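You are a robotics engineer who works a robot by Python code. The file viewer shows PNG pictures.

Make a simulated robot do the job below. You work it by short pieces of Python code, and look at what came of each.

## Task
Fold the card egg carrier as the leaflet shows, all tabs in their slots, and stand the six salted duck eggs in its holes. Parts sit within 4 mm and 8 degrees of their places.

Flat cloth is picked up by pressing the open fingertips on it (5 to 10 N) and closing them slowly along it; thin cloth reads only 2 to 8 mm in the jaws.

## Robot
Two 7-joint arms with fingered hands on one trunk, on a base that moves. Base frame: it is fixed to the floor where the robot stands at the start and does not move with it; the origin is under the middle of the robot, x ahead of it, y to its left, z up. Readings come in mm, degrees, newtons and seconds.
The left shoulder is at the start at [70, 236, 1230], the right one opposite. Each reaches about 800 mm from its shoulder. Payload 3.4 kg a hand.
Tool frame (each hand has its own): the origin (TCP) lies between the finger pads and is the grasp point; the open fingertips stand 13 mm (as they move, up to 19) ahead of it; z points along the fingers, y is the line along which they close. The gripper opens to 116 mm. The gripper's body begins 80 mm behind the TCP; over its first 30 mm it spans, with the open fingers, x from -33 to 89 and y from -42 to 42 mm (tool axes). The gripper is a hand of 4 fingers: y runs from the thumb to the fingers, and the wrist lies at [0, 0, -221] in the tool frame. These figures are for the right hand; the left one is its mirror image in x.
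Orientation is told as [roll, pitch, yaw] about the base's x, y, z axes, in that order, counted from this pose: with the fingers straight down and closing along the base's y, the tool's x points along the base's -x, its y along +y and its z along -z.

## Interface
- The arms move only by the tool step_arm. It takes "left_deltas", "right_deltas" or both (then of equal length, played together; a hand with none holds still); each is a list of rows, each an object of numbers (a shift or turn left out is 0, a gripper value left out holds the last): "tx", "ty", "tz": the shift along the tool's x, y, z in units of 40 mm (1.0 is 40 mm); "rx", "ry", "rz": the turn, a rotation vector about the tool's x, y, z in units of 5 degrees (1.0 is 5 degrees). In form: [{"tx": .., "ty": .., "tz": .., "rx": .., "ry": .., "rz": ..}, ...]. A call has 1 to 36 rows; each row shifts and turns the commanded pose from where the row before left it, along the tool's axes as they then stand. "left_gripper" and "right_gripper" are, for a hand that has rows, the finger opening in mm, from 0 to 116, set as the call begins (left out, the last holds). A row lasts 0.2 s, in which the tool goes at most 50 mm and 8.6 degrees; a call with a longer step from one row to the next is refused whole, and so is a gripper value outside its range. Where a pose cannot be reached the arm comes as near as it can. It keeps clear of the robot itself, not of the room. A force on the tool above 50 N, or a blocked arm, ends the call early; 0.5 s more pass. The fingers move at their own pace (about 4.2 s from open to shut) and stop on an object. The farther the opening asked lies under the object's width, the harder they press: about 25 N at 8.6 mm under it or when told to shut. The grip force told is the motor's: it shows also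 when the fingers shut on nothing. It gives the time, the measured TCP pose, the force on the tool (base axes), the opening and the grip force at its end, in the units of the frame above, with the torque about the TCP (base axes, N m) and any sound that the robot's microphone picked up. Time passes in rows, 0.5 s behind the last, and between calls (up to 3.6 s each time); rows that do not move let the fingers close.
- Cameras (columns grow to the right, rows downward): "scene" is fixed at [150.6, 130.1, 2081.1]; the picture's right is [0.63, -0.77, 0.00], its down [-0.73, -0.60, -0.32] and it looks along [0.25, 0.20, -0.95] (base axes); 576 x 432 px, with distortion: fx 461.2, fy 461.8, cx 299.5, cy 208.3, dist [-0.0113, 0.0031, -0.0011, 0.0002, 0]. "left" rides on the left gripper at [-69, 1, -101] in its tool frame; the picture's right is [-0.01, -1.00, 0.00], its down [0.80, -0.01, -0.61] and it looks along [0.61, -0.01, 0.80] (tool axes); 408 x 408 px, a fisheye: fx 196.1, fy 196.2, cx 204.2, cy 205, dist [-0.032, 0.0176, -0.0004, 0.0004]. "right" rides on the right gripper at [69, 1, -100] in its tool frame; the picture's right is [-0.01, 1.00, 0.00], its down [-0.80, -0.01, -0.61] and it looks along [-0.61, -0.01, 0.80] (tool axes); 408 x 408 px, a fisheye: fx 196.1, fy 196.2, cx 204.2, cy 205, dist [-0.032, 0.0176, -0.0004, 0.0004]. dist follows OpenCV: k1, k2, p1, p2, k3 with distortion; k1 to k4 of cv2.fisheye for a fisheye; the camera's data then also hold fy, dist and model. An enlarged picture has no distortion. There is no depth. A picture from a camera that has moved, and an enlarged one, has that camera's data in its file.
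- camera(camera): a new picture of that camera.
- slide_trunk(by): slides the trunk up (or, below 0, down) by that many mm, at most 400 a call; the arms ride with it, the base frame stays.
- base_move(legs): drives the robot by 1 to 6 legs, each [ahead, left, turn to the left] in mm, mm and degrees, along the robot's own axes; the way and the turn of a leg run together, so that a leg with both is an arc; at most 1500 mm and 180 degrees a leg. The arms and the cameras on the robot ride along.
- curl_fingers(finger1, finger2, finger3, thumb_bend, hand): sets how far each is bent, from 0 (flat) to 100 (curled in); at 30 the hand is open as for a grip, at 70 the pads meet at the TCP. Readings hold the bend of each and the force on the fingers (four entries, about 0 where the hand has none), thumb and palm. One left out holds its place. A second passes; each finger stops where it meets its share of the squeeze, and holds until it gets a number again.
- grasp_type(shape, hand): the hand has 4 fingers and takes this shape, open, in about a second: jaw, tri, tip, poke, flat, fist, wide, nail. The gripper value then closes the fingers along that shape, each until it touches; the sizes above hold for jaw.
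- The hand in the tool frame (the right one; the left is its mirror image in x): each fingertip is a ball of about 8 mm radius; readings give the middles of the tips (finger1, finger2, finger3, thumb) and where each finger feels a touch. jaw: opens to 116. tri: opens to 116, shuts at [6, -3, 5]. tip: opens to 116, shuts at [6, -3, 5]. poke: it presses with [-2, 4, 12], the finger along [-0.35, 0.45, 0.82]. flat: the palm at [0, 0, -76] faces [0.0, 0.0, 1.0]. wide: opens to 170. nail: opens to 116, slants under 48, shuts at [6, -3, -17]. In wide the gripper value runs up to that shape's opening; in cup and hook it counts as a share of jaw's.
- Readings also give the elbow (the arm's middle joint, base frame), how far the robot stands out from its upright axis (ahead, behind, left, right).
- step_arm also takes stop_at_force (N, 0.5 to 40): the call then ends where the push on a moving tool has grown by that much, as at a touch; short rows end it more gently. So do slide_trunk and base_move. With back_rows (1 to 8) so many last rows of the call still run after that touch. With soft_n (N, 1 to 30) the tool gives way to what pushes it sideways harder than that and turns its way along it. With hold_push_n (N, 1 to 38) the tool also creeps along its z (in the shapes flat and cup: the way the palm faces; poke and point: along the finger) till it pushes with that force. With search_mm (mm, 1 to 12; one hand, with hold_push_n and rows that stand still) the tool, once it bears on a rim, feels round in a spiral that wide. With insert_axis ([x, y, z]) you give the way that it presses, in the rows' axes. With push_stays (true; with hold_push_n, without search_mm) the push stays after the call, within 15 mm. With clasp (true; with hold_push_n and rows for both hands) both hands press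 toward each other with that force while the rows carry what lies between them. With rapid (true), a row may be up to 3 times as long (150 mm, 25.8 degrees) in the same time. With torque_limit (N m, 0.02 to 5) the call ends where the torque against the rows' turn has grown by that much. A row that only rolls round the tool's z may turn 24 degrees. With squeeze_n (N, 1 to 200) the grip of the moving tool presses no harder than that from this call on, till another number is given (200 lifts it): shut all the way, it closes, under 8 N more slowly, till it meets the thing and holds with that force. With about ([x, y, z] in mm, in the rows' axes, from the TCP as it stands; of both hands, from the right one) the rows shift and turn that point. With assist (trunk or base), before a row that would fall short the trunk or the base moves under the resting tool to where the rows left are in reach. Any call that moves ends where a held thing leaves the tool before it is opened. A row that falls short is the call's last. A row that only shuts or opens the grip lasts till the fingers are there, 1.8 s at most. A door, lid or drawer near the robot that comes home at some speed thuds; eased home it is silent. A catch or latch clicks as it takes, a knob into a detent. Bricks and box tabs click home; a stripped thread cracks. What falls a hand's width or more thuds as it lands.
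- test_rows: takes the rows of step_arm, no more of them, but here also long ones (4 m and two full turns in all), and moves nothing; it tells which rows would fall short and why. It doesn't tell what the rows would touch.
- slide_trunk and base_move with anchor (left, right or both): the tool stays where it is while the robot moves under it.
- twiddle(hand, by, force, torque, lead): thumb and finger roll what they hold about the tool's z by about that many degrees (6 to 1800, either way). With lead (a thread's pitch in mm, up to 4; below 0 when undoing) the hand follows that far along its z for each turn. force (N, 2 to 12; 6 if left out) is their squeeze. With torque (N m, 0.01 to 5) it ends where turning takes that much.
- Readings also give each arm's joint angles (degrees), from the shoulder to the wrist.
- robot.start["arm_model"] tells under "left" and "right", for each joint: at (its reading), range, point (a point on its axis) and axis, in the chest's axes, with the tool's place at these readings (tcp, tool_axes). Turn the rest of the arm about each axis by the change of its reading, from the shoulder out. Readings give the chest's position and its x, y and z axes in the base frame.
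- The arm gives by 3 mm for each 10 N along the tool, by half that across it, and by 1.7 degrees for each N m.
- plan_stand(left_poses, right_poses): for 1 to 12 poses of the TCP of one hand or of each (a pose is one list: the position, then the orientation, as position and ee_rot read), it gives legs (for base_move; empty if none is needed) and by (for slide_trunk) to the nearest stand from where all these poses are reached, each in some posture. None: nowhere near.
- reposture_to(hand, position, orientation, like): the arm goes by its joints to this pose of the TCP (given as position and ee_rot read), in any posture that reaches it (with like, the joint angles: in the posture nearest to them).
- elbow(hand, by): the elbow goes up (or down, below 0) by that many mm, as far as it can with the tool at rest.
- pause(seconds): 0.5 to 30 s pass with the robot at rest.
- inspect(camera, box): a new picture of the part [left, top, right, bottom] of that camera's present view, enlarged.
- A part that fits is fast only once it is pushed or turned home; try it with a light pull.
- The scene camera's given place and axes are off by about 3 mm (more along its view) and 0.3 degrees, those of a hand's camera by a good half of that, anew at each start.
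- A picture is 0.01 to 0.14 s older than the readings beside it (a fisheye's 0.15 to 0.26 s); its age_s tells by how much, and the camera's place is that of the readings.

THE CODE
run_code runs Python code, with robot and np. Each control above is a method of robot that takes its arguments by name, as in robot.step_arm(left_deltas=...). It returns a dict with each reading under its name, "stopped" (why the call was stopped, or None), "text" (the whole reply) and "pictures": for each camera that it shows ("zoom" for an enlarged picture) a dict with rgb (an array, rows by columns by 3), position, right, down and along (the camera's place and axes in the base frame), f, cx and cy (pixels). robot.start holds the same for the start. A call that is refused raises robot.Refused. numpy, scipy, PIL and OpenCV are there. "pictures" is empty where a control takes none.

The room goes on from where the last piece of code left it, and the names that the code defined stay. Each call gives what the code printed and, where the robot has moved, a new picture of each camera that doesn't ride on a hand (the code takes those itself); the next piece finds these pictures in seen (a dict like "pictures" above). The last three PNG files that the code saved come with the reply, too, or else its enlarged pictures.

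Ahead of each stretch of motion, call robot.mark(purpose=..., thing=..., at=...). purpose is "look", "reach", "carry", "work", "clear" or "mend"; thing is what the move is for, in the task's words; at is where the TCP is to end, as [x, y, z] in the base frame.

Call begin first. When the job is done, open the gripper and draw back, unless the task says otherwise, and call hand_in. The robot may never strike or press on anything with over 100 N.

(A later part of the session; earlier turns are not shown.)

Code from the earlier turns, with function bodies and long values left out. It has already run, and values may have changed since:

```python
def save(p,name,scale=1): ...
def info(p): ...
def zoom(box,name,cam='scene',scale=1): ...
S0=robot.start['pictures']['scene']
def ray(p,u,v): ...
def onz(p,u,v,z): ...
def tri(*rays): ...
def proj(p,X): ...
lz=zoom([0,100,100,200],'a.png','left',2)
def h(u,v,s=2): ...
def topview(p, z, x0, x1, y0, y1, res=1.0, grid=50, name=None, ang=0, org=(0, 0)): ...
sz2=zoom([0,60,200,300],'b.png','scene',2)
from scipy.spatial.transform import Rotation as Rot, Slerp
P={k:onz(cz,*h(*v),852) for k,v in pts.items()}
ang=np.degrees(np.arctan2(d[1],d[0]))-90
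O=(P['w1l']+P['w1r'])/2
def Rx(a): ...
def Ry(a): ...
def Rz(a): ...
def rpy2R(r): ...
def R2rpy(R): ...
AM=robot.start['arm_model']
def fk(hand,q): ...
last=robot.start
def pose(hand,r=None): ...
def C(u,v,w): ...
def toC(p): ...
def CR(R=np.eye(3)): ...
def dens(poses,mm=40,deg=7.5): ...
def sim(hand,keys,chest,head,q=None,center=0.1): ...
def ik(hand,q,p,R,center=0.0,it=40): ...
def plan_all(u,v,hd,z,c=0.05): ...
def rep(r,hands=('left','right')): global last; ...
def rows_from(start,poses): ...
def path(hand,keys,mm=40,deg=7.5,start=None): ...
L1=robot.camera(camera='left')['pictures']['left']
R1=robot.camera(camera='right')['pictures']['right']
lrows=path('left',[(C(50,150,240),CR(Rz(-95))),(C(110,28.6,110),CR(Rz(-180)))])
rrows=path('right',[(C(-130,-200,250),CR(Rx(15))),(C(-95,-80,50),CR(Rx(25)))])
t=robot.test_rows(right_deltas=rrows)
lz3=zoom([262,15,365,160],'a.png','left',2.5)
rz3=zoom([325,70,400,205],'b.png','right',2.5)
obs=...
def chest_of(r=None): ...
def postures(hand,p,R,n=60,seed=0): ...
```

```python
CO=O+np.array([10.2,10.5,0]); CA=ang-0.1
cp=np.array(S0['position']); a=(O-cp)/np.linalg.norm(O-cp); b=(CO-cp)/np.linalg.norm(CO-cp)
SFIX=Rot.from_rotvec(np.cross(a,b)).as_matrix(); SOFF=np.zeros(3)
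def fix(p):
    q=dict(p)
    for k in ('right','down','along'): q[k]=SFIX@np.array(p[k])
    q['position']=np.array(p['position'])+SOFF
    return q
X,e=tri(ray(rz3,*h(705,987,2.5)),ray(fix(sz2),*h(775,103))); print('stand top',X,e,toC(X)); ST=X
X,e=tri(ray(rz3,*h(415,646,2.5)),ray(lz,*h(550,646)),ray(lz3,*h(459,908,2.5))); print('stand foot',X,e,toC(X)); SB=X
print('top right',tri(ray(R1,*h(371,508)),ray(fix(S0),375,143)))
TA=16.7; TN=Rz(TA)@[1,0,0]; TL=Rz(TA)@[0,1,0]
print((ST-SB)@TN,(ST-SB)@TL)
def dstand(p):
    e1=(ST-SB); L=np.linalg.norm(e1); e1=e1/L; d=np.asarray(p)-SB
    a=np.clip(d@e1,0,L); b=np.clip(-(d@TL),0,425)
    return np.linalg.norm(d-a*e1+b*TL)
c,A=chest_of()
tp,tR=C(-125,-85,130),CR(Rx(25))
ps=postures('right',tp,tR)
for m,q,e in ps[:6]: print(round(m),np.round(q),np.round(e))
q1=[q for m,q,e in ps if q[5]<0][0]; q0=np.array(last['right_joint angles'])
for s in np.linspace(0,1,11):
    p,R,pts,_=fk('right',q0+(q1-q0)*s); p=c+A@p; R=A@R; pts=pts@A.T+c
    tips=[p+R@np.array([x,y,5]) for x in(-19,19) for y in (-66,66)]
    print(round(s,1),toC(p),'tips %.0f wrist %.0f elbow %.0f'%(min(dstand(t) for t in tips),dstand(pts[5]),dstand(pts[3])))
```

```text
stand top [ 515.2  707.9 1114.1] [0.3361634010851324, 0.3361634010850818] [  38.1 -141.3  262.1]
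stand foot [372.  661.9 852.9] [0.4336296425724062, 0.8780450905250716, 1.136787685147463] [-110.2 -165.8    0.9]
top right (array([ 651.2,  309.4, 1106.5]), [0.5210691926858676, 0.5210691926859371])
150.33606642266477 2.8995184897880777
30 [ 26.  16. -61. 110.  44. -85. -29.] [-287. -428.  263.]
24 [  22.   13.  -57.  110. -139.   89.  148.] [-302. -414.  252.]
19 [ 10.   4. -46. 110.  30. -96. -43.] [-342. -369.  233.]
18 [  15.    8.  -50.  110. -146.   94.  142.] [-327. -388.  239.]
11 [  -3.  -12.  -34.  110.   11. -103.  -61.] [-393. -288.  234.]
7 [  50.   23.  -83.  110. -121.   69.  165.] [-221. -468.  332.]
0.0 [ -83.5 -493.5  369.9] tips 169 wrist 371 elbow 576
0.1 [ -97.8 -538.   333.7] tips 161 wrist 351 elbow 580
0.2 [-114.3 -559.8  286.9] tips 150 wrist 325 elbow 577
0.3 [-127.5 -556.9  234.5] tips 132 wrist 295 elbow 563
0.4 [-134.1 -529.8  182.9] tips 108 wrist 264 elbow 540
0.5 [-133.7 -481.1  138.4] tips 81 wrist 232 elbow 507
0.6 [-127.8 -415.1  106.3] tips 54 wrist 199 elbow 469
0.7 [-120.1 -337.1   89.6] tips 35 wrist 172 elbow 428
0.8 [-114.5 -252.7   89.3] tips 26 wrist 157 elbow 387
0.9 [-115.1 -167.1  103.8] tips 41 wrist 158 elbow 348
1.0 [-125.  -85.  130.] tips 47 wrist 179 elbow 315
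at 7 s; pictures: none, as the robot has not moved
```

```python
tp,tR=C(-185,-130,200),CR(Rx(25))
ps=postures('right',tp,tR,100)
for m,q,e in ps[:8]: print(round(m),np.round(q),np.round(e))
q1=[q for m,q,e in ps if q[5]<0][0]; q0=np.array(last['right_joint angles'])
for s in np.linspace(0,1,11):
    p,R,pts,_=fk('right',q0+(q1-q0)*s); p=c+A@p; R=A@R; pts=pts@A.T+c
    tips=[p+R@np.array([x,y,5]) for x in(-19,19) for y in (-66,66)]
    print(round(s,1),toC(p),'tips %.0f wrist %.0f elbow %.0f'%(min(dstand(t) for t in tips),dstand(pts[5]),dstand(pts[3])))
```

```text
10 [  15.   20.  -50.  134.   43. -103.  -26.] [-334. -442.  248.]
10 [  16.   20.  -51.  134.   44. -102.  -25.] [-331. -445.  250.]
10 [ 45.  34. -73. 134.  59. -81.  -9.] [-255. -513.  333.]
10 [ 28.  27. -59. 134.  51. -93. -17.] [-296. -481.  280.]
10 [ 25.  26. -57. 134.  49. -96. -19.] [-305. -473.  272.]
10 [ 60.  36. -86. 134.  64. -71.  -3.] [-226. -525.  380.]
10 [  26.   27.  -58.  134. -130.   94.  162.] [-299. -478.  277.]
10 [ 125.    9. -137.  134.   76.  -15.   25.] [-180. -417.  637.]
0.0 [ -83.5 -493.5  369.9] tips 169 wrist 371 elbow 576
0.1 [-108.7 -528.4  331. ] tips 168 wrist 349 elbow 579
0.2 [-134.  -541.3  286.7] tips 166 wrist 325 elbow 577
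0.3 [-155.1 -532.7  241.4] tips 158 wrist 302 elbow 566
0.4 [-169.8 -504.4  199.8] tips 146 wrist 280 elbow 547
0.5 [-177.6 -459.5  166.3] tips 132 wrist 261 elbow 521
0.6 [-179.5 -402.2  144.7] tips 119 wrist 244 elbow 490
0.7 [-178.1 -336.4  137. ] tips 111 wrist 233 elbow 454
0.8 [-176.3 -266.5  144.2] tips 111 wrist 232 elbow 418
0.9 [-177.6 -196.5  165.8] tips 127 wrist 244 elbow 382
1.0 [-185. -130.  200.] tips 134 wrist 271 elbow 349
at 7 s; pictures: none, as the robot has not moved
```

```python
fl=lambda p:[float(round(x,2)) for x in p]
robot.mark(purpose='reach',thing='base plate of the card egg carrier',at=fl(C(-92,-76,16)))
tp,tR=C(-172,-105,150),CR(Rx(25))
r=robot.reposture_to(hand='right',position=fl(tp),orientation=fl(R2rpy(tR)),like=[25,22,-58,122,46,-88,-22]); rep(r,['right'])
r=robot.grasp_type(shape='nail',hand='left'); rep(r,['left']); print(r['left_fingertips'],r['left_bend'])
```

```text
t 10.1 stopped: None
right C [-171.8 -105.4  151.1] base [ 302.3  712.7 1003.1] rpyC [24.8  0.2 -0.1] F_C [-1.   0.1  0.2] M [0.0, -0.04, 0.01] grip 115.7 0.0 ff [0.0, 0.1, 0.0, 0.0, 0.0, 0.0] q [23.9, 23.2, -62.5, 123.8, 44.2, -87.9, -22.2]
t 11.0 stopped: None
left C [-19.3 278.8 339. ] base [ 396.8 1115.1 1191. ] rpyC [-0.1  0.  -7.8] F_C [ 0.3 -0.8 -0.1] M [0.01, 0.01, 0.01] grip 115.8 0.0 ff [0.0, 0.0, 0.1, 0.0, 0.1, 0.0] q [2.2, 74.2, 19.3, 111.3, 82.1, -115.5, 107.1]
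[[-19.5, 65.8, 4.8], [19.2, 66.0, 5.2], [18.5, -65.9, 4.8], [-18.9, -65.9, 4.8]] [30.0, 30.0, 30.0, 30.0]
at 11 s; pictures: scene
```

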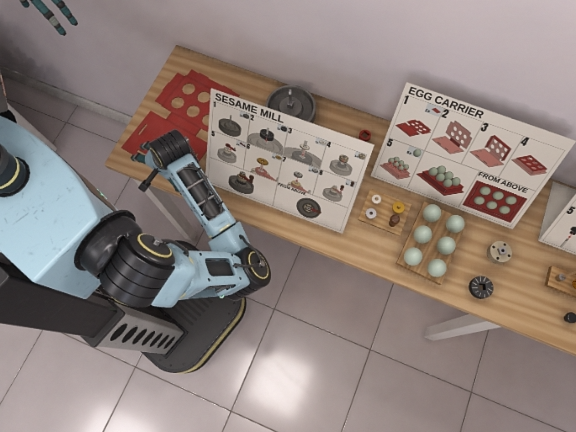

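```python
from scipy.interpolate import PchipInterpolator, CubicSpline
from scipy.spatial.transform import RotationSpline
def smooth(start,keys,n=None,mm=40,deg=7.5,ease=True):
    ks=[start]+list(keys)
    cost=[max(np.linalg.norm(b[0]-a[0])/mm,np.degrees(Rot.from_matrix(a[1].T@b[1]).magnitude())/deg,1e-3) for a,b in zip(ks[:-1],ks[1:])]
    t=np.r_[0,np.cumsum(cost)]
    f=PchipInterpolator(t,np.array([k[0] for k in ks])); sl=Slerp(t,Rot.from_matrix([k[1] for k in ks]))
    tt=np.linspace(0,t[-1],400); Pp=f(tt); RR=sl(tt)
    ds=np.maximum(np.linalg.norm(np.diff(Pp,axis=0),axis=1)/mm,np.degrees((RR[:-1].inv()*RR[1:]).magnitude())/deg)+1e-9
    s=np.r_[0,np.cumsum(ds)]
    if n is None: n=max(1,int(np.ceil(s[-1]-1e-3)))
    ti=np.interp(np.linspace(0,s[-1],n+1)[1:],s,tt); ti=np.clip(ti,0,t[-1])
    return [(f(x),sl(x).as_matrix()) for x in ti]
def plan(left=None,right=None,n=None,mm=40,deg=7.5,still=0,starts={}):
    ks={k:v for k,v in (('left',left),('right',right)) if v is not None}
    st={k:starts.get(k) or pose(k) for k in ks}
    nn=max(len(smooth(st[k],v,None,mm,deg)) for k,v in ks.items()); nn=max(nn,n or 0)
    return {k+'_deltas':rows_from(st[k],smooth(st[k],v,nn,mm,deg))+[{'tx':0.0}]*still for k,v in ks.items()}
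def go(left=None,right=None,n=None,mm=40,deg=7.5,still=0,starts={},check=True,**kw):
    d=plan(left,right,n,mm,deg,still,starts)
    if check:
        t=robot.test_rows(**d)
        if 'every row is in reach' not in t['text']: print('NOT MOVED',t['text']); raise RuntimeError('out of reach')
    r=robot.step_arm(**d,**kw); rep(r,[k[:-7] for k in d]); return r
def test(left=None,right=None,**kw):
    d=plan(left,right,**kw); print([len(v) for v in d.values()],robot.test_rows(**d)['text'].split('\n')[0])
def tips(hand,r=None):
    r=r or last; p,R=pose(hand,r)
    return np.array([toC(p+R@np.array(t)) for t in r[hand+'_fingertips']])
test(left=[(C(50,150,230),CR(Rz(-95))),(C(127,25.6,70),CR(Rz(-180))),(C(127,25.6,-12),CR(Rz(-180)))])
robot.mark(purpose='reach',thing='deck of the card egg carrier',at=fl(C(127,25.6,0)))
r=go(left=[(C(50,150,230),CR(Rz(-95))),(C(127,25.6,60),CR(Rz(-180)))],right=[(C(-92,-76,30),CR(Rx(25)))],left_gripper=28,right_gripper=0,deg=8)
print(r['left_fingertips'],r['right_fingertips']); print(tips('left'));print(tips('right'))
L2=robot.camera(camera='left')['pictures']['left']; save(L2,'a.png',2.5)
R2=robot.camera(camera='right')['pictures']['right']; save(R2,'b.png',2.5)
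s5=fix(zoom([140,35,240,125],'c.png','scene',2))
```

```text
[25] every row is in reach
t 16.7 stopped: None
left C [126.   23.2  58.7] base [578.  883.5 910.7] rpyC [ -0.5   0.1 180. ] F_C [ 0.3 -0.3  0.1] M [-0.03, -0.01, 0.01] grip 28.4 0.1 ff [0.0, 0.0, 0.1, 0.1, 0.0, 0.0] q [49.3, 26.3, -58.7, 62.0, 53.3, -81.8, -53.9]
right C [-92.1 -75.9  29.2] base [376.8 753.5 881.2] rpyC [25.1 -0.1 -0.2] F_C [ 0.2 -0.1  0.3] M [0.02, -0.01, 0.0] grip 0.0 2.7 ff [0.0, 0.0, 0.0, 0.0, 0.0, 0.0] q [26.7, 11.5, -65.3, 87.8, 44.0, -69.3, -38.8]
  * left joints allow a turn about the tool's z of [120.0, -260.0]
  * right joints allow a turn about the tool's z of [140.0, -150.0]
[[-18.8, 22.4, -18.0], [18.8, 22.3, -17.9], [19.0, -22.5, -17.6], [-19.9, -21.6, -17.4]] [[18.9, 8.4, 4.3], [-18.9, 6.5, 3.9], [-19.1, -6.3, 3.8], [18.9, -4.0, 3.6]]
[[107.1   0.6  76.5]
 [144.7   0.7  76.4]
 [145.   45.5  76.5]
 [106.1  44.6  76.3]]
[[-111.   -66.4   28.8]
 [ -73.2  -68.5   28.5]
 [ -73.   -80.1   23.1]
 [-111.   -78.    24.2]]
at 17 s; pictures: scene, a.png, b.png, c.png
```

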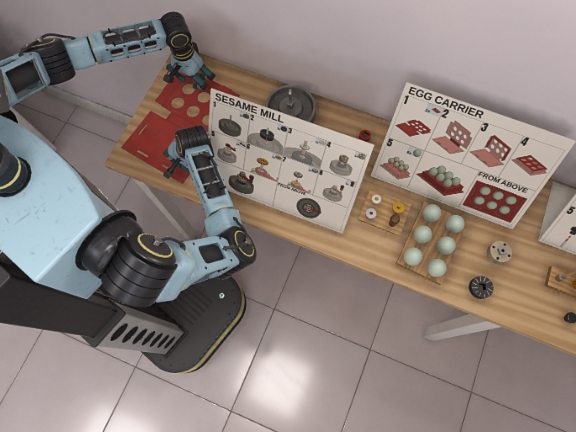

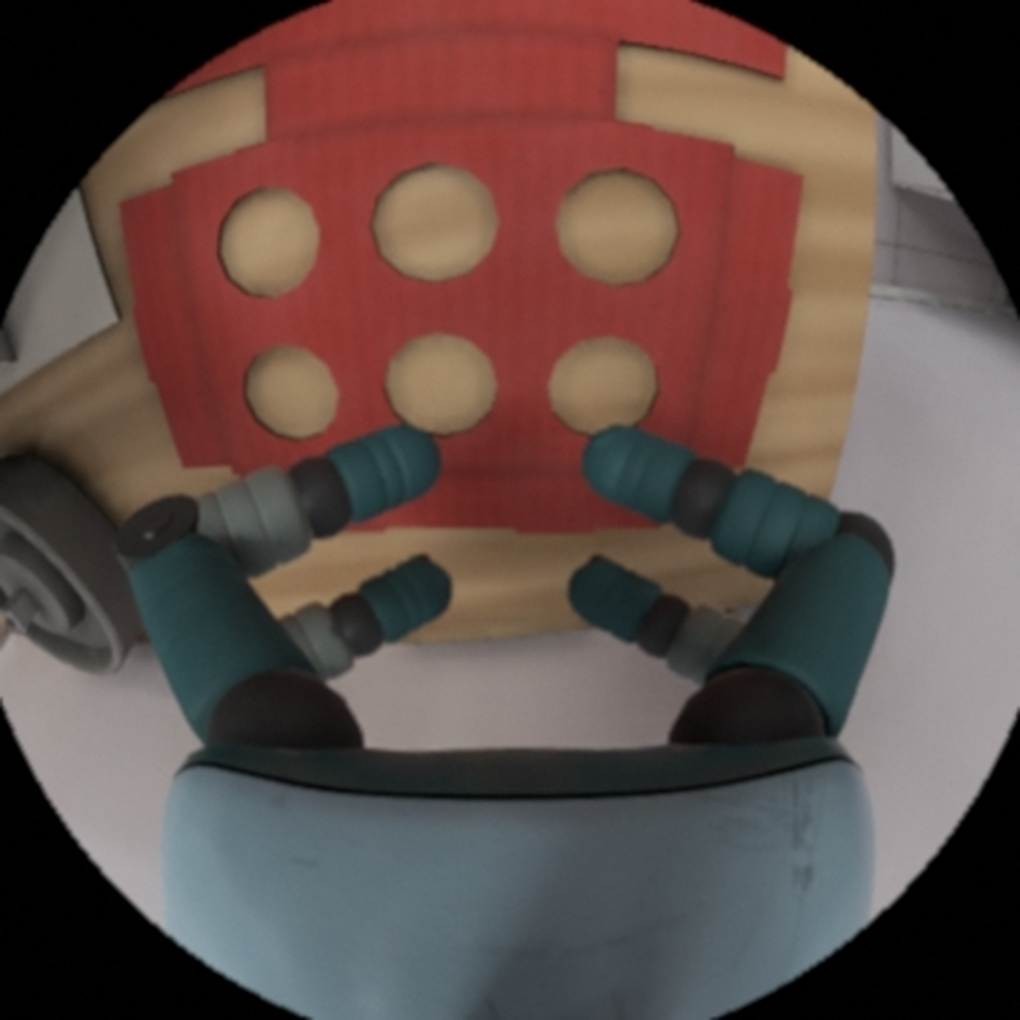

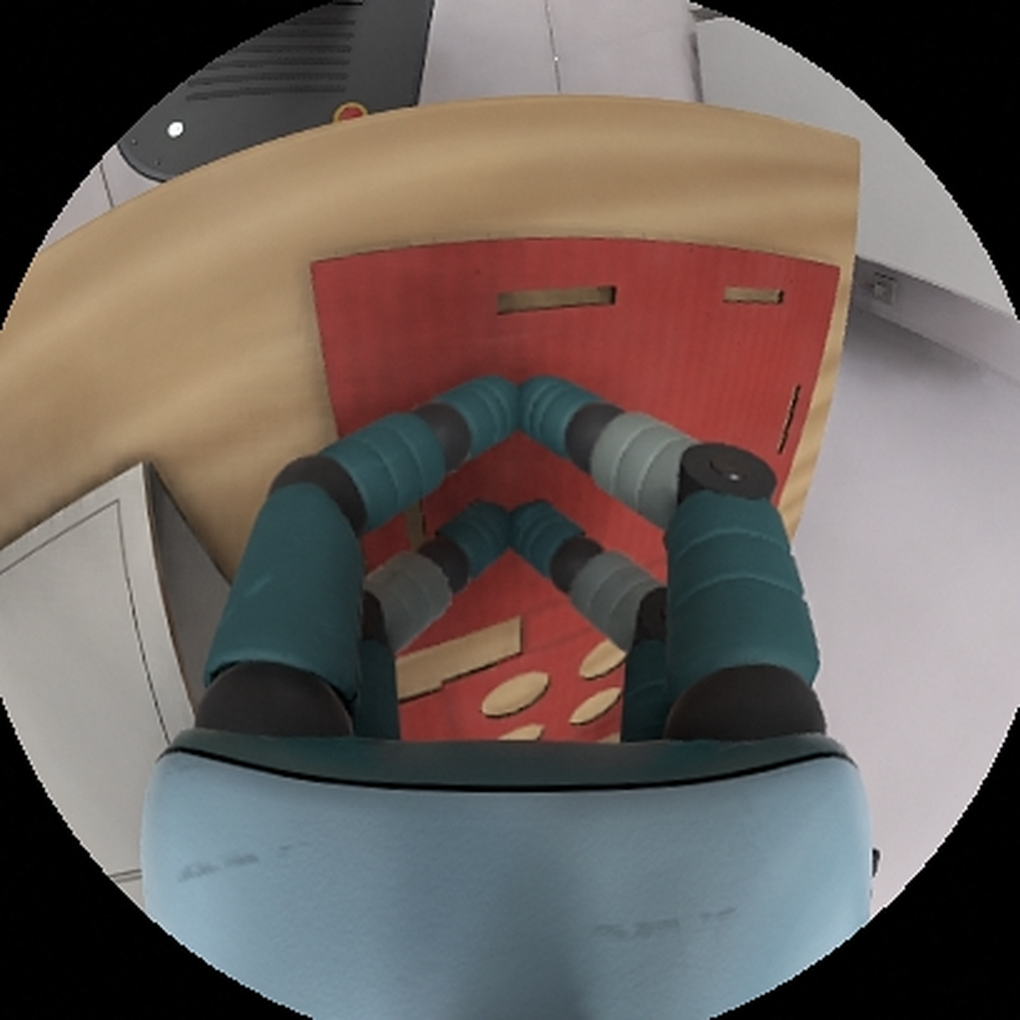

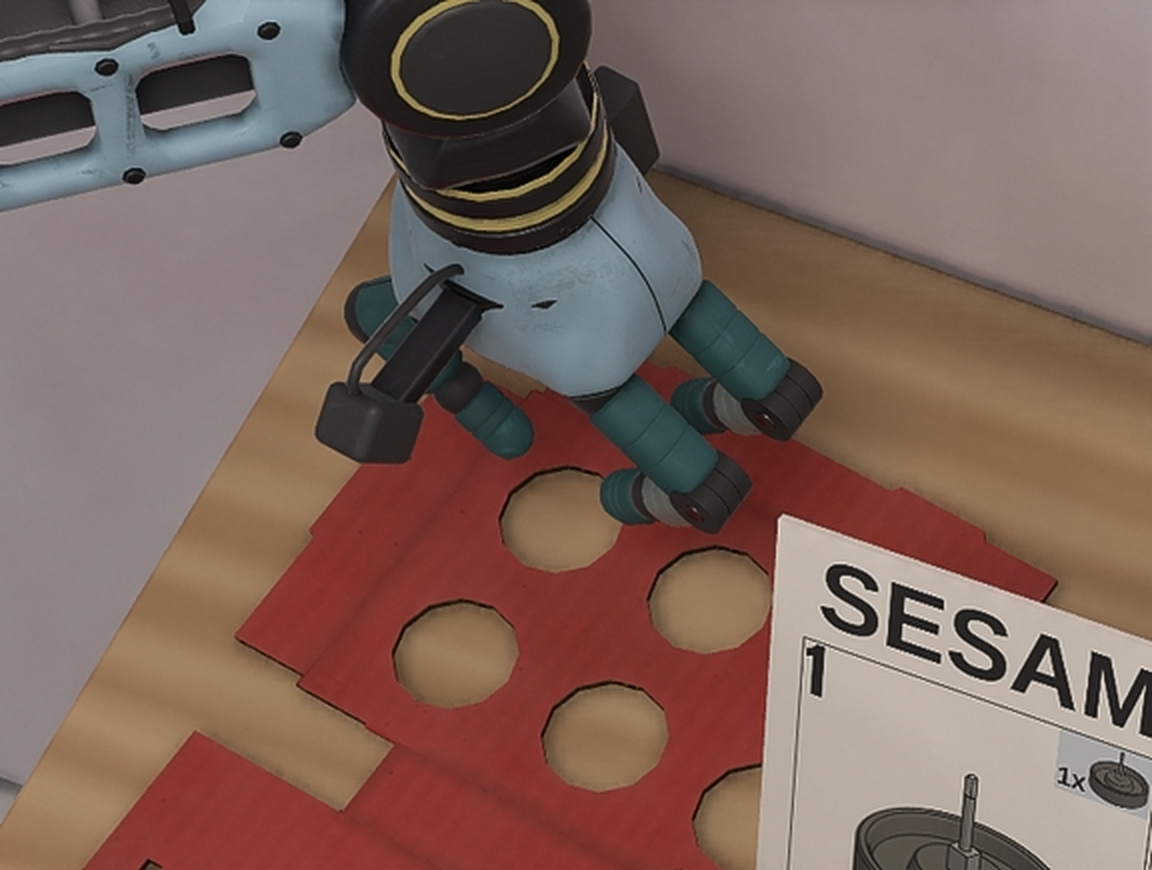

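```python
def toolpt(hand,pic,uv,x):
    p,R=pose(hand); o,d=ray(pic,*uv); o=R.T@(o-p); d=R.T@d; return o+d*(x-o[0])/d[0]
print('left nail28')
for n,uv,x in [('tip',(403,462),-19),('dip',(315,495),-19),('knuckle face',(160,526),-28),('root',(280,745),-19),('tipR',(620,463),-19),('dipR',(705,497),-19),('knuckleR',(850,553),-19)]:
    print(n,toolpt('left',L2,h(*uv,2.5),x))
print('right jaw0')
for n,uv,x in [('tip',(545,410),19),('dip',(598,438),19),('knuckle face',(728,472),28),('root',(748,735),19)]:
    print(n,toolpt('right',R2,h(*uv,2.5),x))
for n,uv in [('NL',(618,227)),('NM',(436,222)),('NR',(270,242)),('FL',(603,386)),('FM',(441,384)),('FR',(292,392)),('w1l',(619,42)),('w1r',(265,67)),('flapLn',(803,178)),('flapRn',(121,205))]:
    print(n,toC(onz(L2,*h(*uv,2.5),852)))
for n,uv in [('nr',(311,265)),('nl',(839,268)),('sB',(497,290)),('sB',(616,286)),('NR',(515,694))]:
    print('R',n,toC(onz(R2,*h(*uv,2.5),852)))
for n,uv in [('NL',(455,654)),('NM',(604,735)),('FM',(711,599))]:
    print('S',n,toC(onz(s5,*h(*uv),852)))
print([proj(s5,C(*t))*2 for t in tips('left')])
z=zoom([120,150,290,270],'a.png','left',2.5)
z=zoom([172,62,216,95],'b.png','scene',2)
```

```text
left nail28
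tip [-19.   20.9 -19.6]
dip [-19.   36.2 -31. ]
knuckle face [-28.   56.6 -52.2]
root [-19.   25.9 -80.9]
tipR [-19.  -22.7 -19.3]
dipR [-19.  -37.6 -30.7]
knuckleR [-19.  -63.5 -47.5]
right jaw0
tip [19.   8.4  5.4]
dip [19.  19.  -8.3]
knuckle face [ 28.   36.6 -35.5]
root [ 19.   28.  -77.3]
NL [65.1 57.9  0. ]
NM [64.6  0.4  0. ]
NR [ 64.5 -57.5   0. ]
FL [122.4  57.2   0. ]
FM [122.2  -0.3   0. ]
FR [122.3 -58.1   0. ]
w1l [ 0.2 56.1  0. ]
w1r [  0.2 -55.2   0. ]
flapLn [ 35.1 123.5   0. ]
flapRn [  34.1 -122.9    0. ]
R nr [-148.7 -112.3    0. ]
R nl [-147.5  107.1    0. ]
R sB [-135.   -65.6    0. ]
R sB [-133.8  -26.9    0. ]
R NR [ 56.1 -61.3   0. ]
S NL [64.  58.1  0. ]
S NM [64.1  0.4  0. ]
S FM [122.2  -0.3   0. ]
[array([629.4, 493.5]), array([700.1, 402.3]), array([579.8, 338.1]), array([508.4, 433.1])]
at 17 s; pictures: a.png, b.png
```

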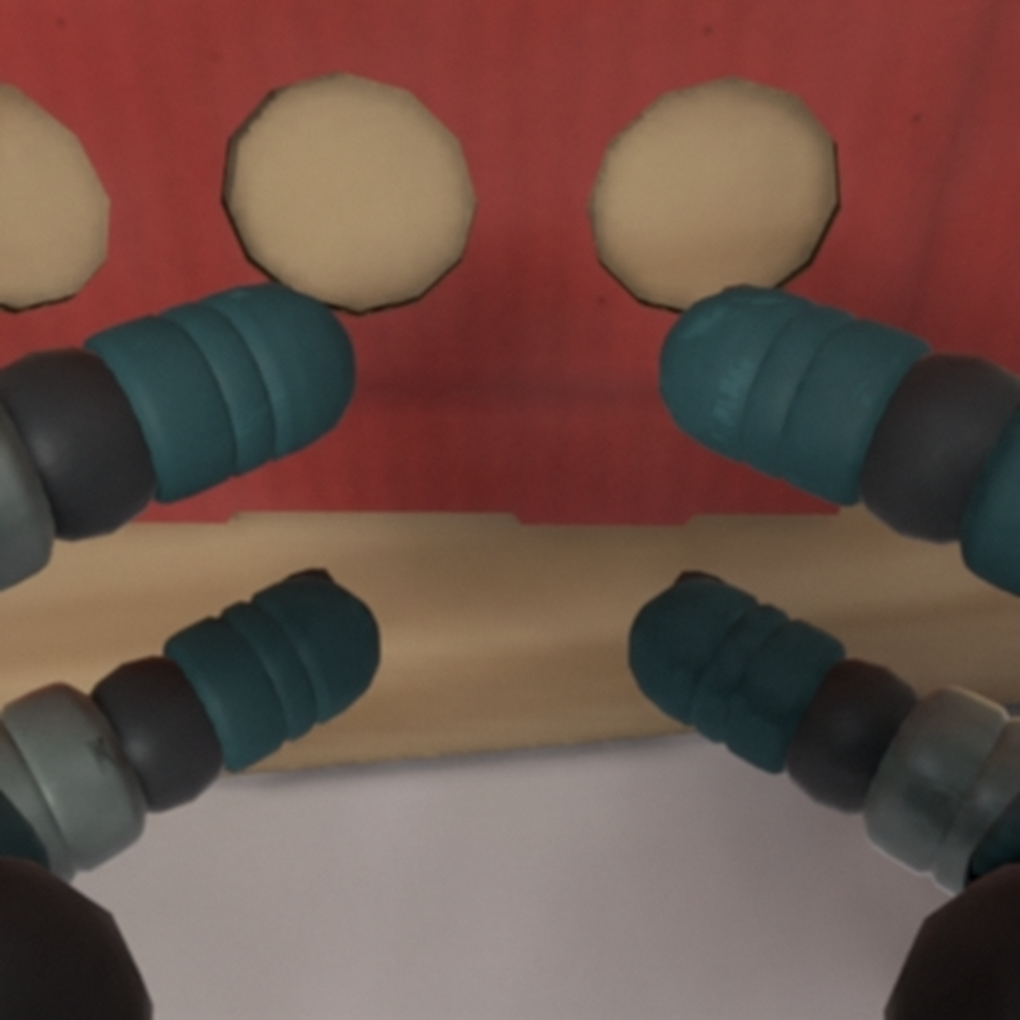

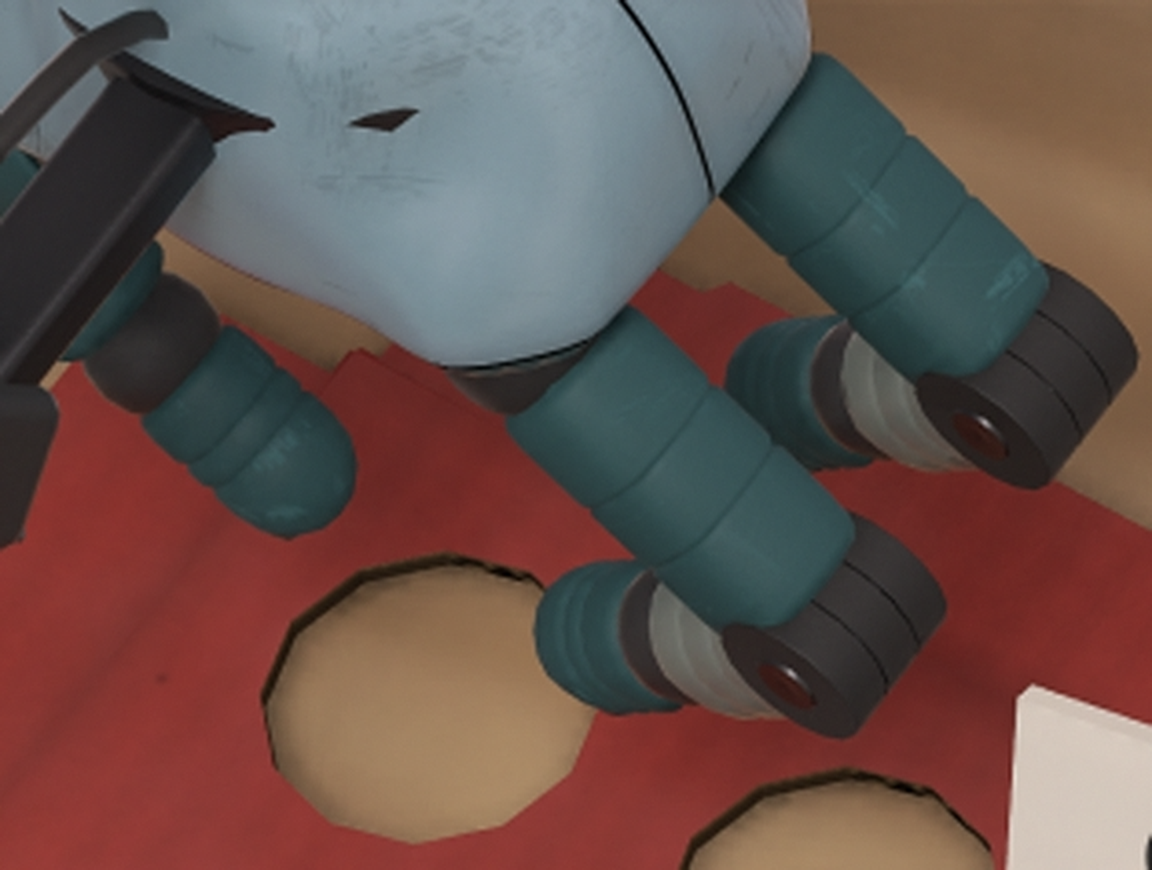

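```python
robot.mark(purpose='reach',thing='card egg carrier',at=fl(C(93.2,28.8,-4)))
r=go(left=[(C(93.2,28.8,8),CR(Rz(-180)))],right=[(C(-92,-76,19),CR(Rx(25)))],left_gripper=34,n=3)
print(r['left_fingertips']); print(tips('left'))
robot.mark(purpose='work',thing='hold down the base plate of the card egg carrier',at=fl(C(-92,-76,13)))
r=go(right=[(C(-92,-76,9),CR(Rx(25)))],n=6,still=2,stop_at_force=14)
print(r['text']); print(tips('right'))
L2=robot.camera(camera='left')['pictures']['left']; save(L2,'a.png',2.5)
s5=fix(zoom([140,55,230,123],'c.png','scene',2))
```

```text
t 17.8 stopped: None
left C [93.4 30.5  5.2] base [544.7 886.  857.2] rpyC [  0.3  -0.2 180. ] F_C [-0.2  0.3 -0.4] M [0.03, 0.01, -0.01] grip 34.1 0.1 ff [0.0, 0.1, 0.0, 0.0, 0.0, 0.0] q [42.5, 28.2, -59.3, 64.0, 51.8, -75.7, -53.0]
right C [-92.2 -76.2  18.4] base [376.7 753.2 870.4] rpyC [25.   0.   0.4] F_C [ 0.5 -0.4  0. ] M [-0.03, 0.02, -0.02] grip 0.0 2.8 ff [0.0, 0.1, 0.0, 0.0, 0.0, 0.1] q [26.4, 11.0, -65.7, 85.6, 44.2, -67.9, -40.3]
  * left joints allow a turn about the tool's z of [120.0, -260.0]
  * right joints allow a turn about the tool's z of [140.0, -150.0]
[[-19.4, 24.6, -17.0], [18.7, 24.8, -16.9], [19.4, -24.6, -16.8], [-19.0, -25.1, -17.0]]
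[[ 74.1   6.   22.4]
 [112.2   5.8  22.2]
 [112.9  55.2  21.8]
 [ 74.5  55.7  22.1]]
t 19.9 stopped: None
right C [-92.3 -75.7  12.3] base [376.6 753.7 864.3] rpyC [25.1 -0.1 -0. ] F_C [-1.2 -1.1  6.8] M [0.04, -0.01, -0.01] grip 0.0 24.7 ff [0.0, 0.1, 0.0, 0.0, 0.0, 0.1] q [26.2, 10.6, -65.7, 84.2, 44.0, -66.7, -40.6]
  * left_mean force [-0.18, 0.19, 0.03]
  * right_mean force [-0.24, -1.24, 6.48]
  * right joints allow a turn about the tool's z of [130.0, -150.0]
time_s: 19.9
left_position: [544.7, 885.7, 857.5]
left_ee_rot: [0.3, -0.2, -171.6]
left_contact_force: [-0.4, 0.4, 0.5]
left_mean force: [-0.18, 0.19, 0.03]
left_moment: [0.0, -0.02, 0.0]
left_grip_width: 34.1
left_grip_force: 0.0
left_shape: nail
left_bend: [62.0, 62.0, 62.0, 48.0]
left_finger forces: [0.0, 0.0, 0.1, 0.1, 0.0, 0.1]
left_fingertips: [[-19.4, 24.6, -17.0], [18.7, 24.8, -16.9], [19.4, -24.6, -16.8], [-19.0, -25.1, -17.0]]
left_joint angles: [42.6, 28.1, -59.3, 63.7, 51.8, -75.7, -53.1]
left_elbow: [278.5, 1005.3, 1172.6]
right_position: [376.6, 753.7, 864.3]
right_ee_rot: [25.1, -0.1, 8.4]
right_contact_force: [-1.0, -1.3, 6.8]
right_mean force: [-0.24, -1.24, 6.48]
right_moment: [0.04, -0.01, -0.01]
right_grip_width: 0.0
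right_grip_force: 24.7
right_shape: jaw
right_bend: [71.0, 71.0, 73.0, 72.0]
right_finger forces: [0.0, 0.1, 0.0, 0.0, 0.0, 0.1]
right_fingertips: [[19.2, 6.9, 5.1], [-19.5, 5.7, 3.7], [-18.8, -2.7, 1.9], [19.1, -2.9, 3.1]]
right_joint angles: [26.2, 10.6, -65.7, 84.2, 44.0, -66.7, -40.6]
right_elbow: [229.8, 402.2, 1107.9]
right joints allow a turn about the tool's z of: [130.0, -150.0]
trunk travel left (down, up): [-857.0, 83.0]
robot x, y, heading: [28.5, 658.7, 0.7]
stands out: [566.0, 263.0, 419.0, 331.0]
chest position: [30.5, 661.1, 1349.2]
chest axes: [[0.9999, 0.0103, -0.002], [-0.0103, 0.9999, -0.0003], [0.002, 0.0003, 1.0]]
[[-111.5  -67.3   10.6]
 [ -72.8  -69.    11.4]
 [ -73.5  -77.3    9.5]
 [-111.4  -77.     8.2]]
at 20 s; pictures: scene, a.png, c.png
```

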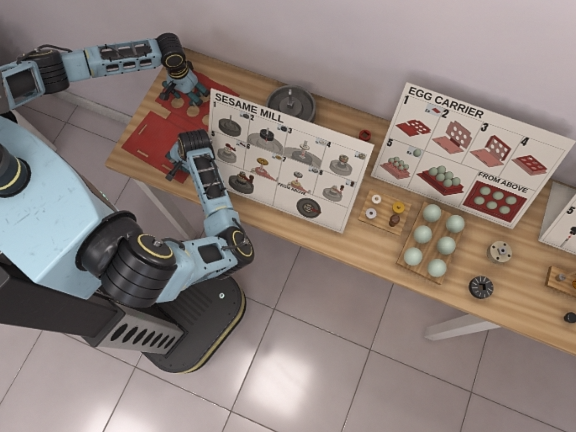

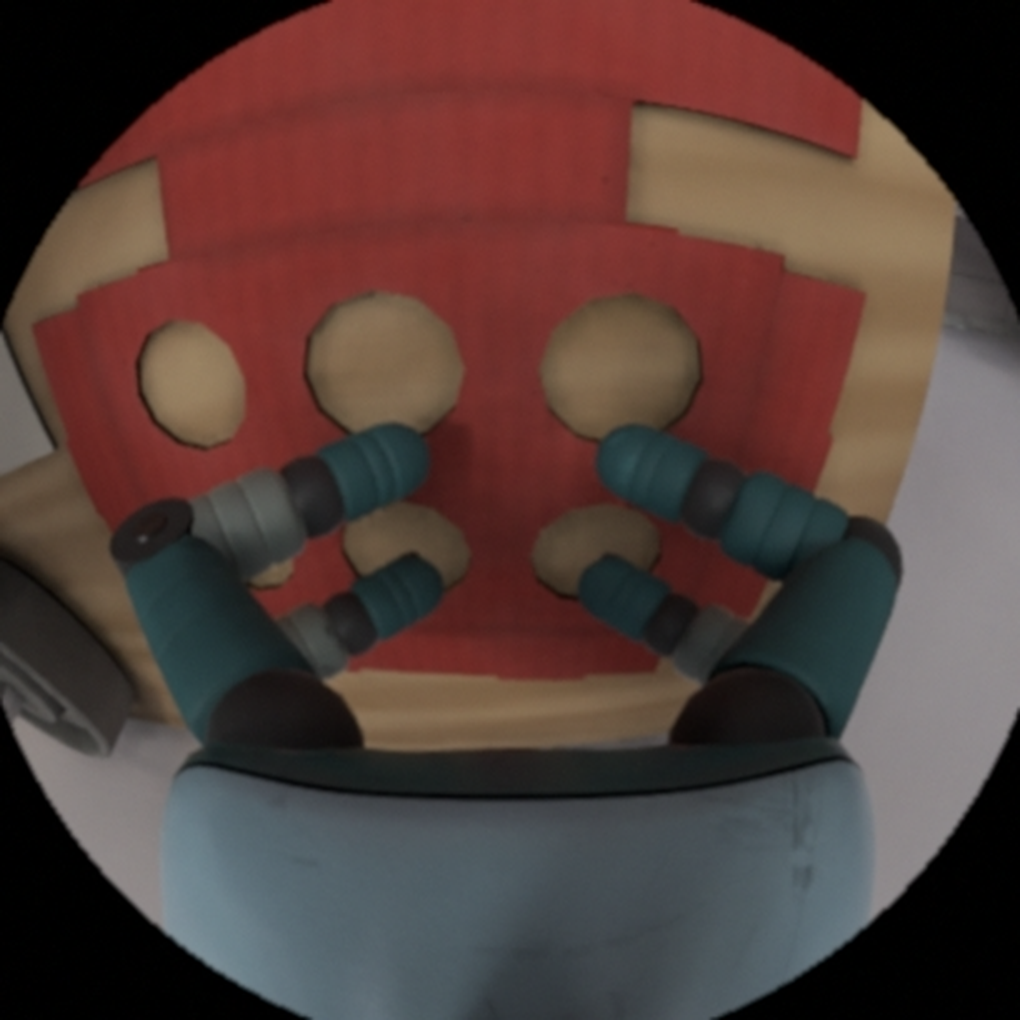

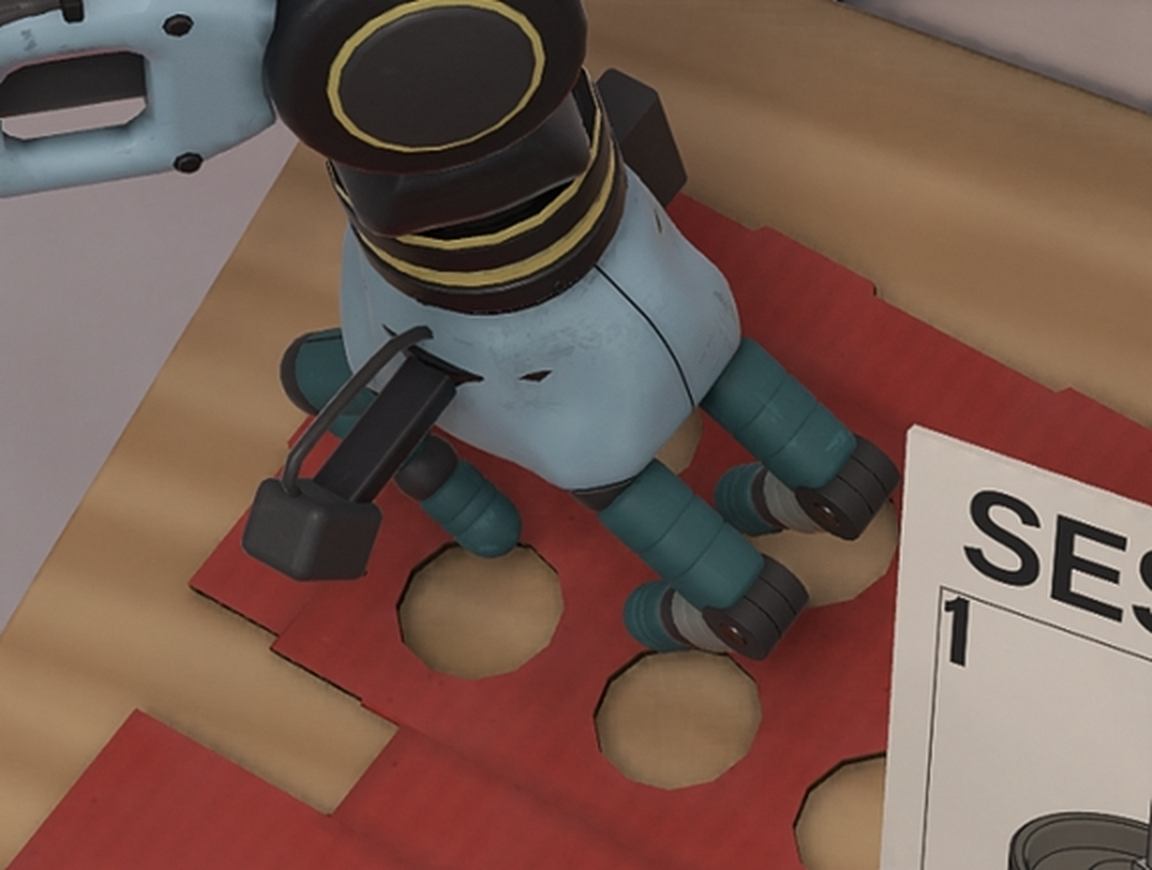

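```python
for zz in (852,853,854):
  print(zz,[toC(onz(L2,*h(*uv,2.5),zz))[:2] for n,uv in [('NL',(621,370)),('NM',(385,370)),('w1l',(634,101)),('w1r',(156,157))]])
robot.mark(purpose='reach',thing='deck of the card egg carrier',at=fl(C(93,28.8,-9)))
pr,Rr=pose('right')
r=go(left=[(C(93,28.8,-3),CR(Rz(-180)))],right=[(pr+[0,0,-3],Rr)],n=3,still=2)
print(tips('left'))
L2=robot.camera(camera='left')['pictures']['left']
z=zoom([110,120,300,270],'a.png','left',2.5)
s5=fix(zoom([150,65,220,118],'c.png','scene',2))
```

```text
852 [array([63.8, 57.4]), array([64.2,  1.4]), array([ 0.1, 56.1]), array([ -0.1, -54.8])]
853 [array([63.5, 57.2]), array([63.9,  1.7]), array([ 0.4, 55.9]), array([  0.1, -54. ])]
854 [array([63.1, 56.9]), array([63.5,  2. ]), array([ 0.6, 55.6]), array([  0.3, -53.2])]
t 21.5 stopped: None
left C [92.  27.2  0.9] base [543.8 882.5 852.9] rpyC [  0.3  -0.1 180. ] F_C [0.7 0.8 0. ] M [0.02, 0.04, -0.01] grip 34.1 0.0 ff [0.0, 0.1, 0.0, 0.0, 0.0, 0.0] q [42.5, 27.0, -59.6, 62.0, 51.5, -74.7, -53.4]
right C [-92.3 -76.1  11.8] base [376.6 753.3 863.8] rpyC [25.3 -0.2 -0.1] F_C [-0.5 -2.8 13.6] M [0.02, -0.04, 0.01] grip 0.0 24.9 ff [0.1, 0.0, 0.0, 0.0, 0.1, 0.0] q [26.1, 10.7, -65.6, 84.0, 44.1, -66.4, -40.8]
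  * left_mean force [-0.05, -0.03, -0.22]
  * right_mean force [-0.09, -3.23, 13.03]
  * left joints allow a turn about the tool's z of [120.0, -260.0]
  * right joints allow a turn about the tool's z of [130.0, -150.0]
[[ 72.6   2.7  18.1]
 [110.7   2.5  17.9]
 [111.4  51.9  17.5]
 [ 73.   52.4  17.8]]
at 22 s; pictures: scene, a.png, c.png
```

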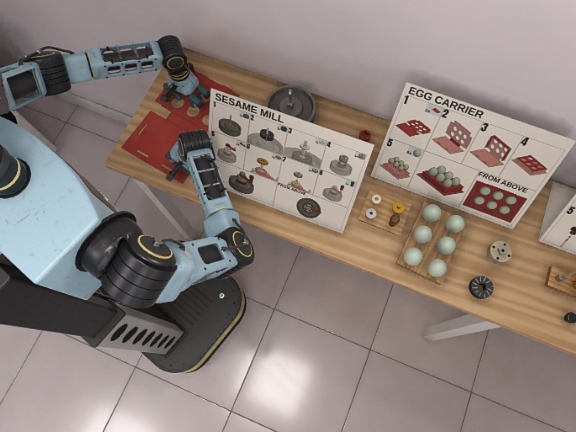

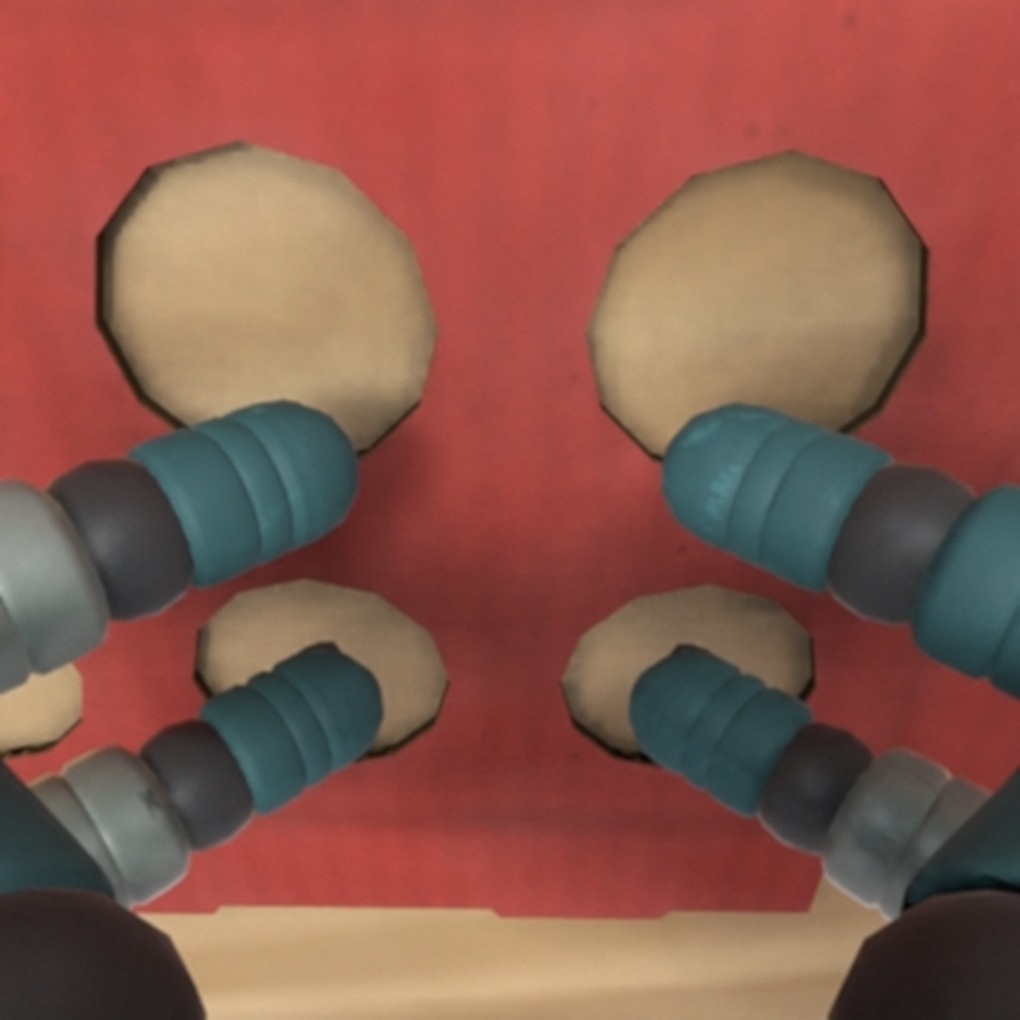

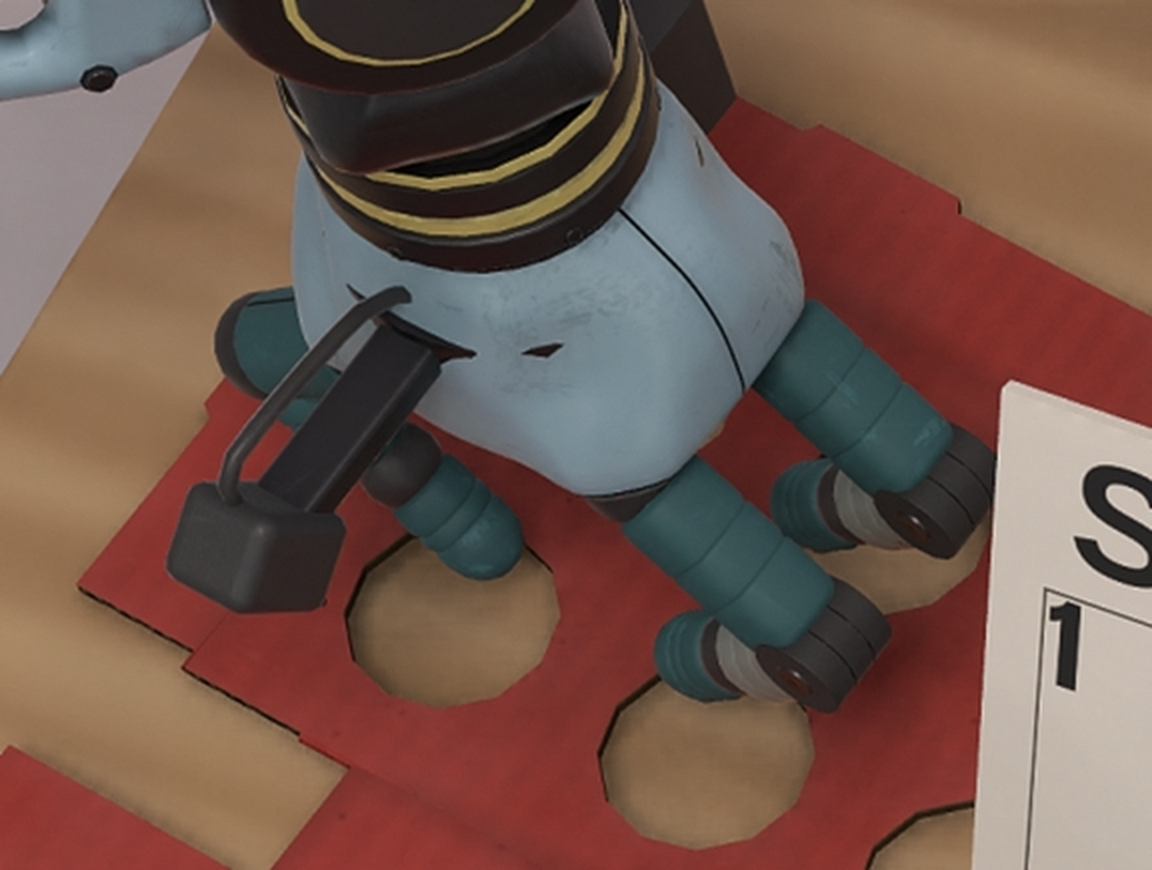

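```python
print([toC(onz(z,*h(*uv,2.5),852.6))[:2] for uv in [(438,328),(586,335),(449,680),(561,684),(245,143),(790,151),(305,578),(708,584)]])
r=go(left=[(C(92.8,28.9,-3),CR(Rz(-180))),(C(92.8,28.9,-8),CR(Rz(-180)))],n=5,still=2,stop_at_force=3)
print(tips('left'))
z=zoom([110,120,300,270],'a.png','left',2.5)
```

```text
[array([65.5, 20.5]), array([66.2, 38.1]), array([123.5,  20. ]), array([124.1,  37.8]), array([45.4,  1. ]), array([45.7, 58.3]), array([103.3,  -0.2]), array([103.7,  58.1])]
t 23.1 stopped: None
left C [94.  29.1 -7.9] base [545.5 884.7 844.1] rpyC [  0.1   0.2 180. ] F_C [0.3 0.2 0. ] M [-0.01, -0.01, -0.02] grip 34.1 0.0 ff [0.0, 0.0, 0.0, 0.1, 0.0, 0.0] q [42.3, 26.1, -59.9, 60.1, 50.8, -73.3, -53.9]
  * left_mean force [0.06, -0.15, -0.21]
  * right_mean force [-0.01, -3.17, 12.91]
  * left joints allow a turn about the tool's z of [120.0, -260.0]
[[ 74.5   4.6   9.1]
 [112.6   4.4   9.1]
 [113.4  53.8   8.9]
 [ 75.   54.3   9. ]]
at 23 s; pictures: scene, a.png
```

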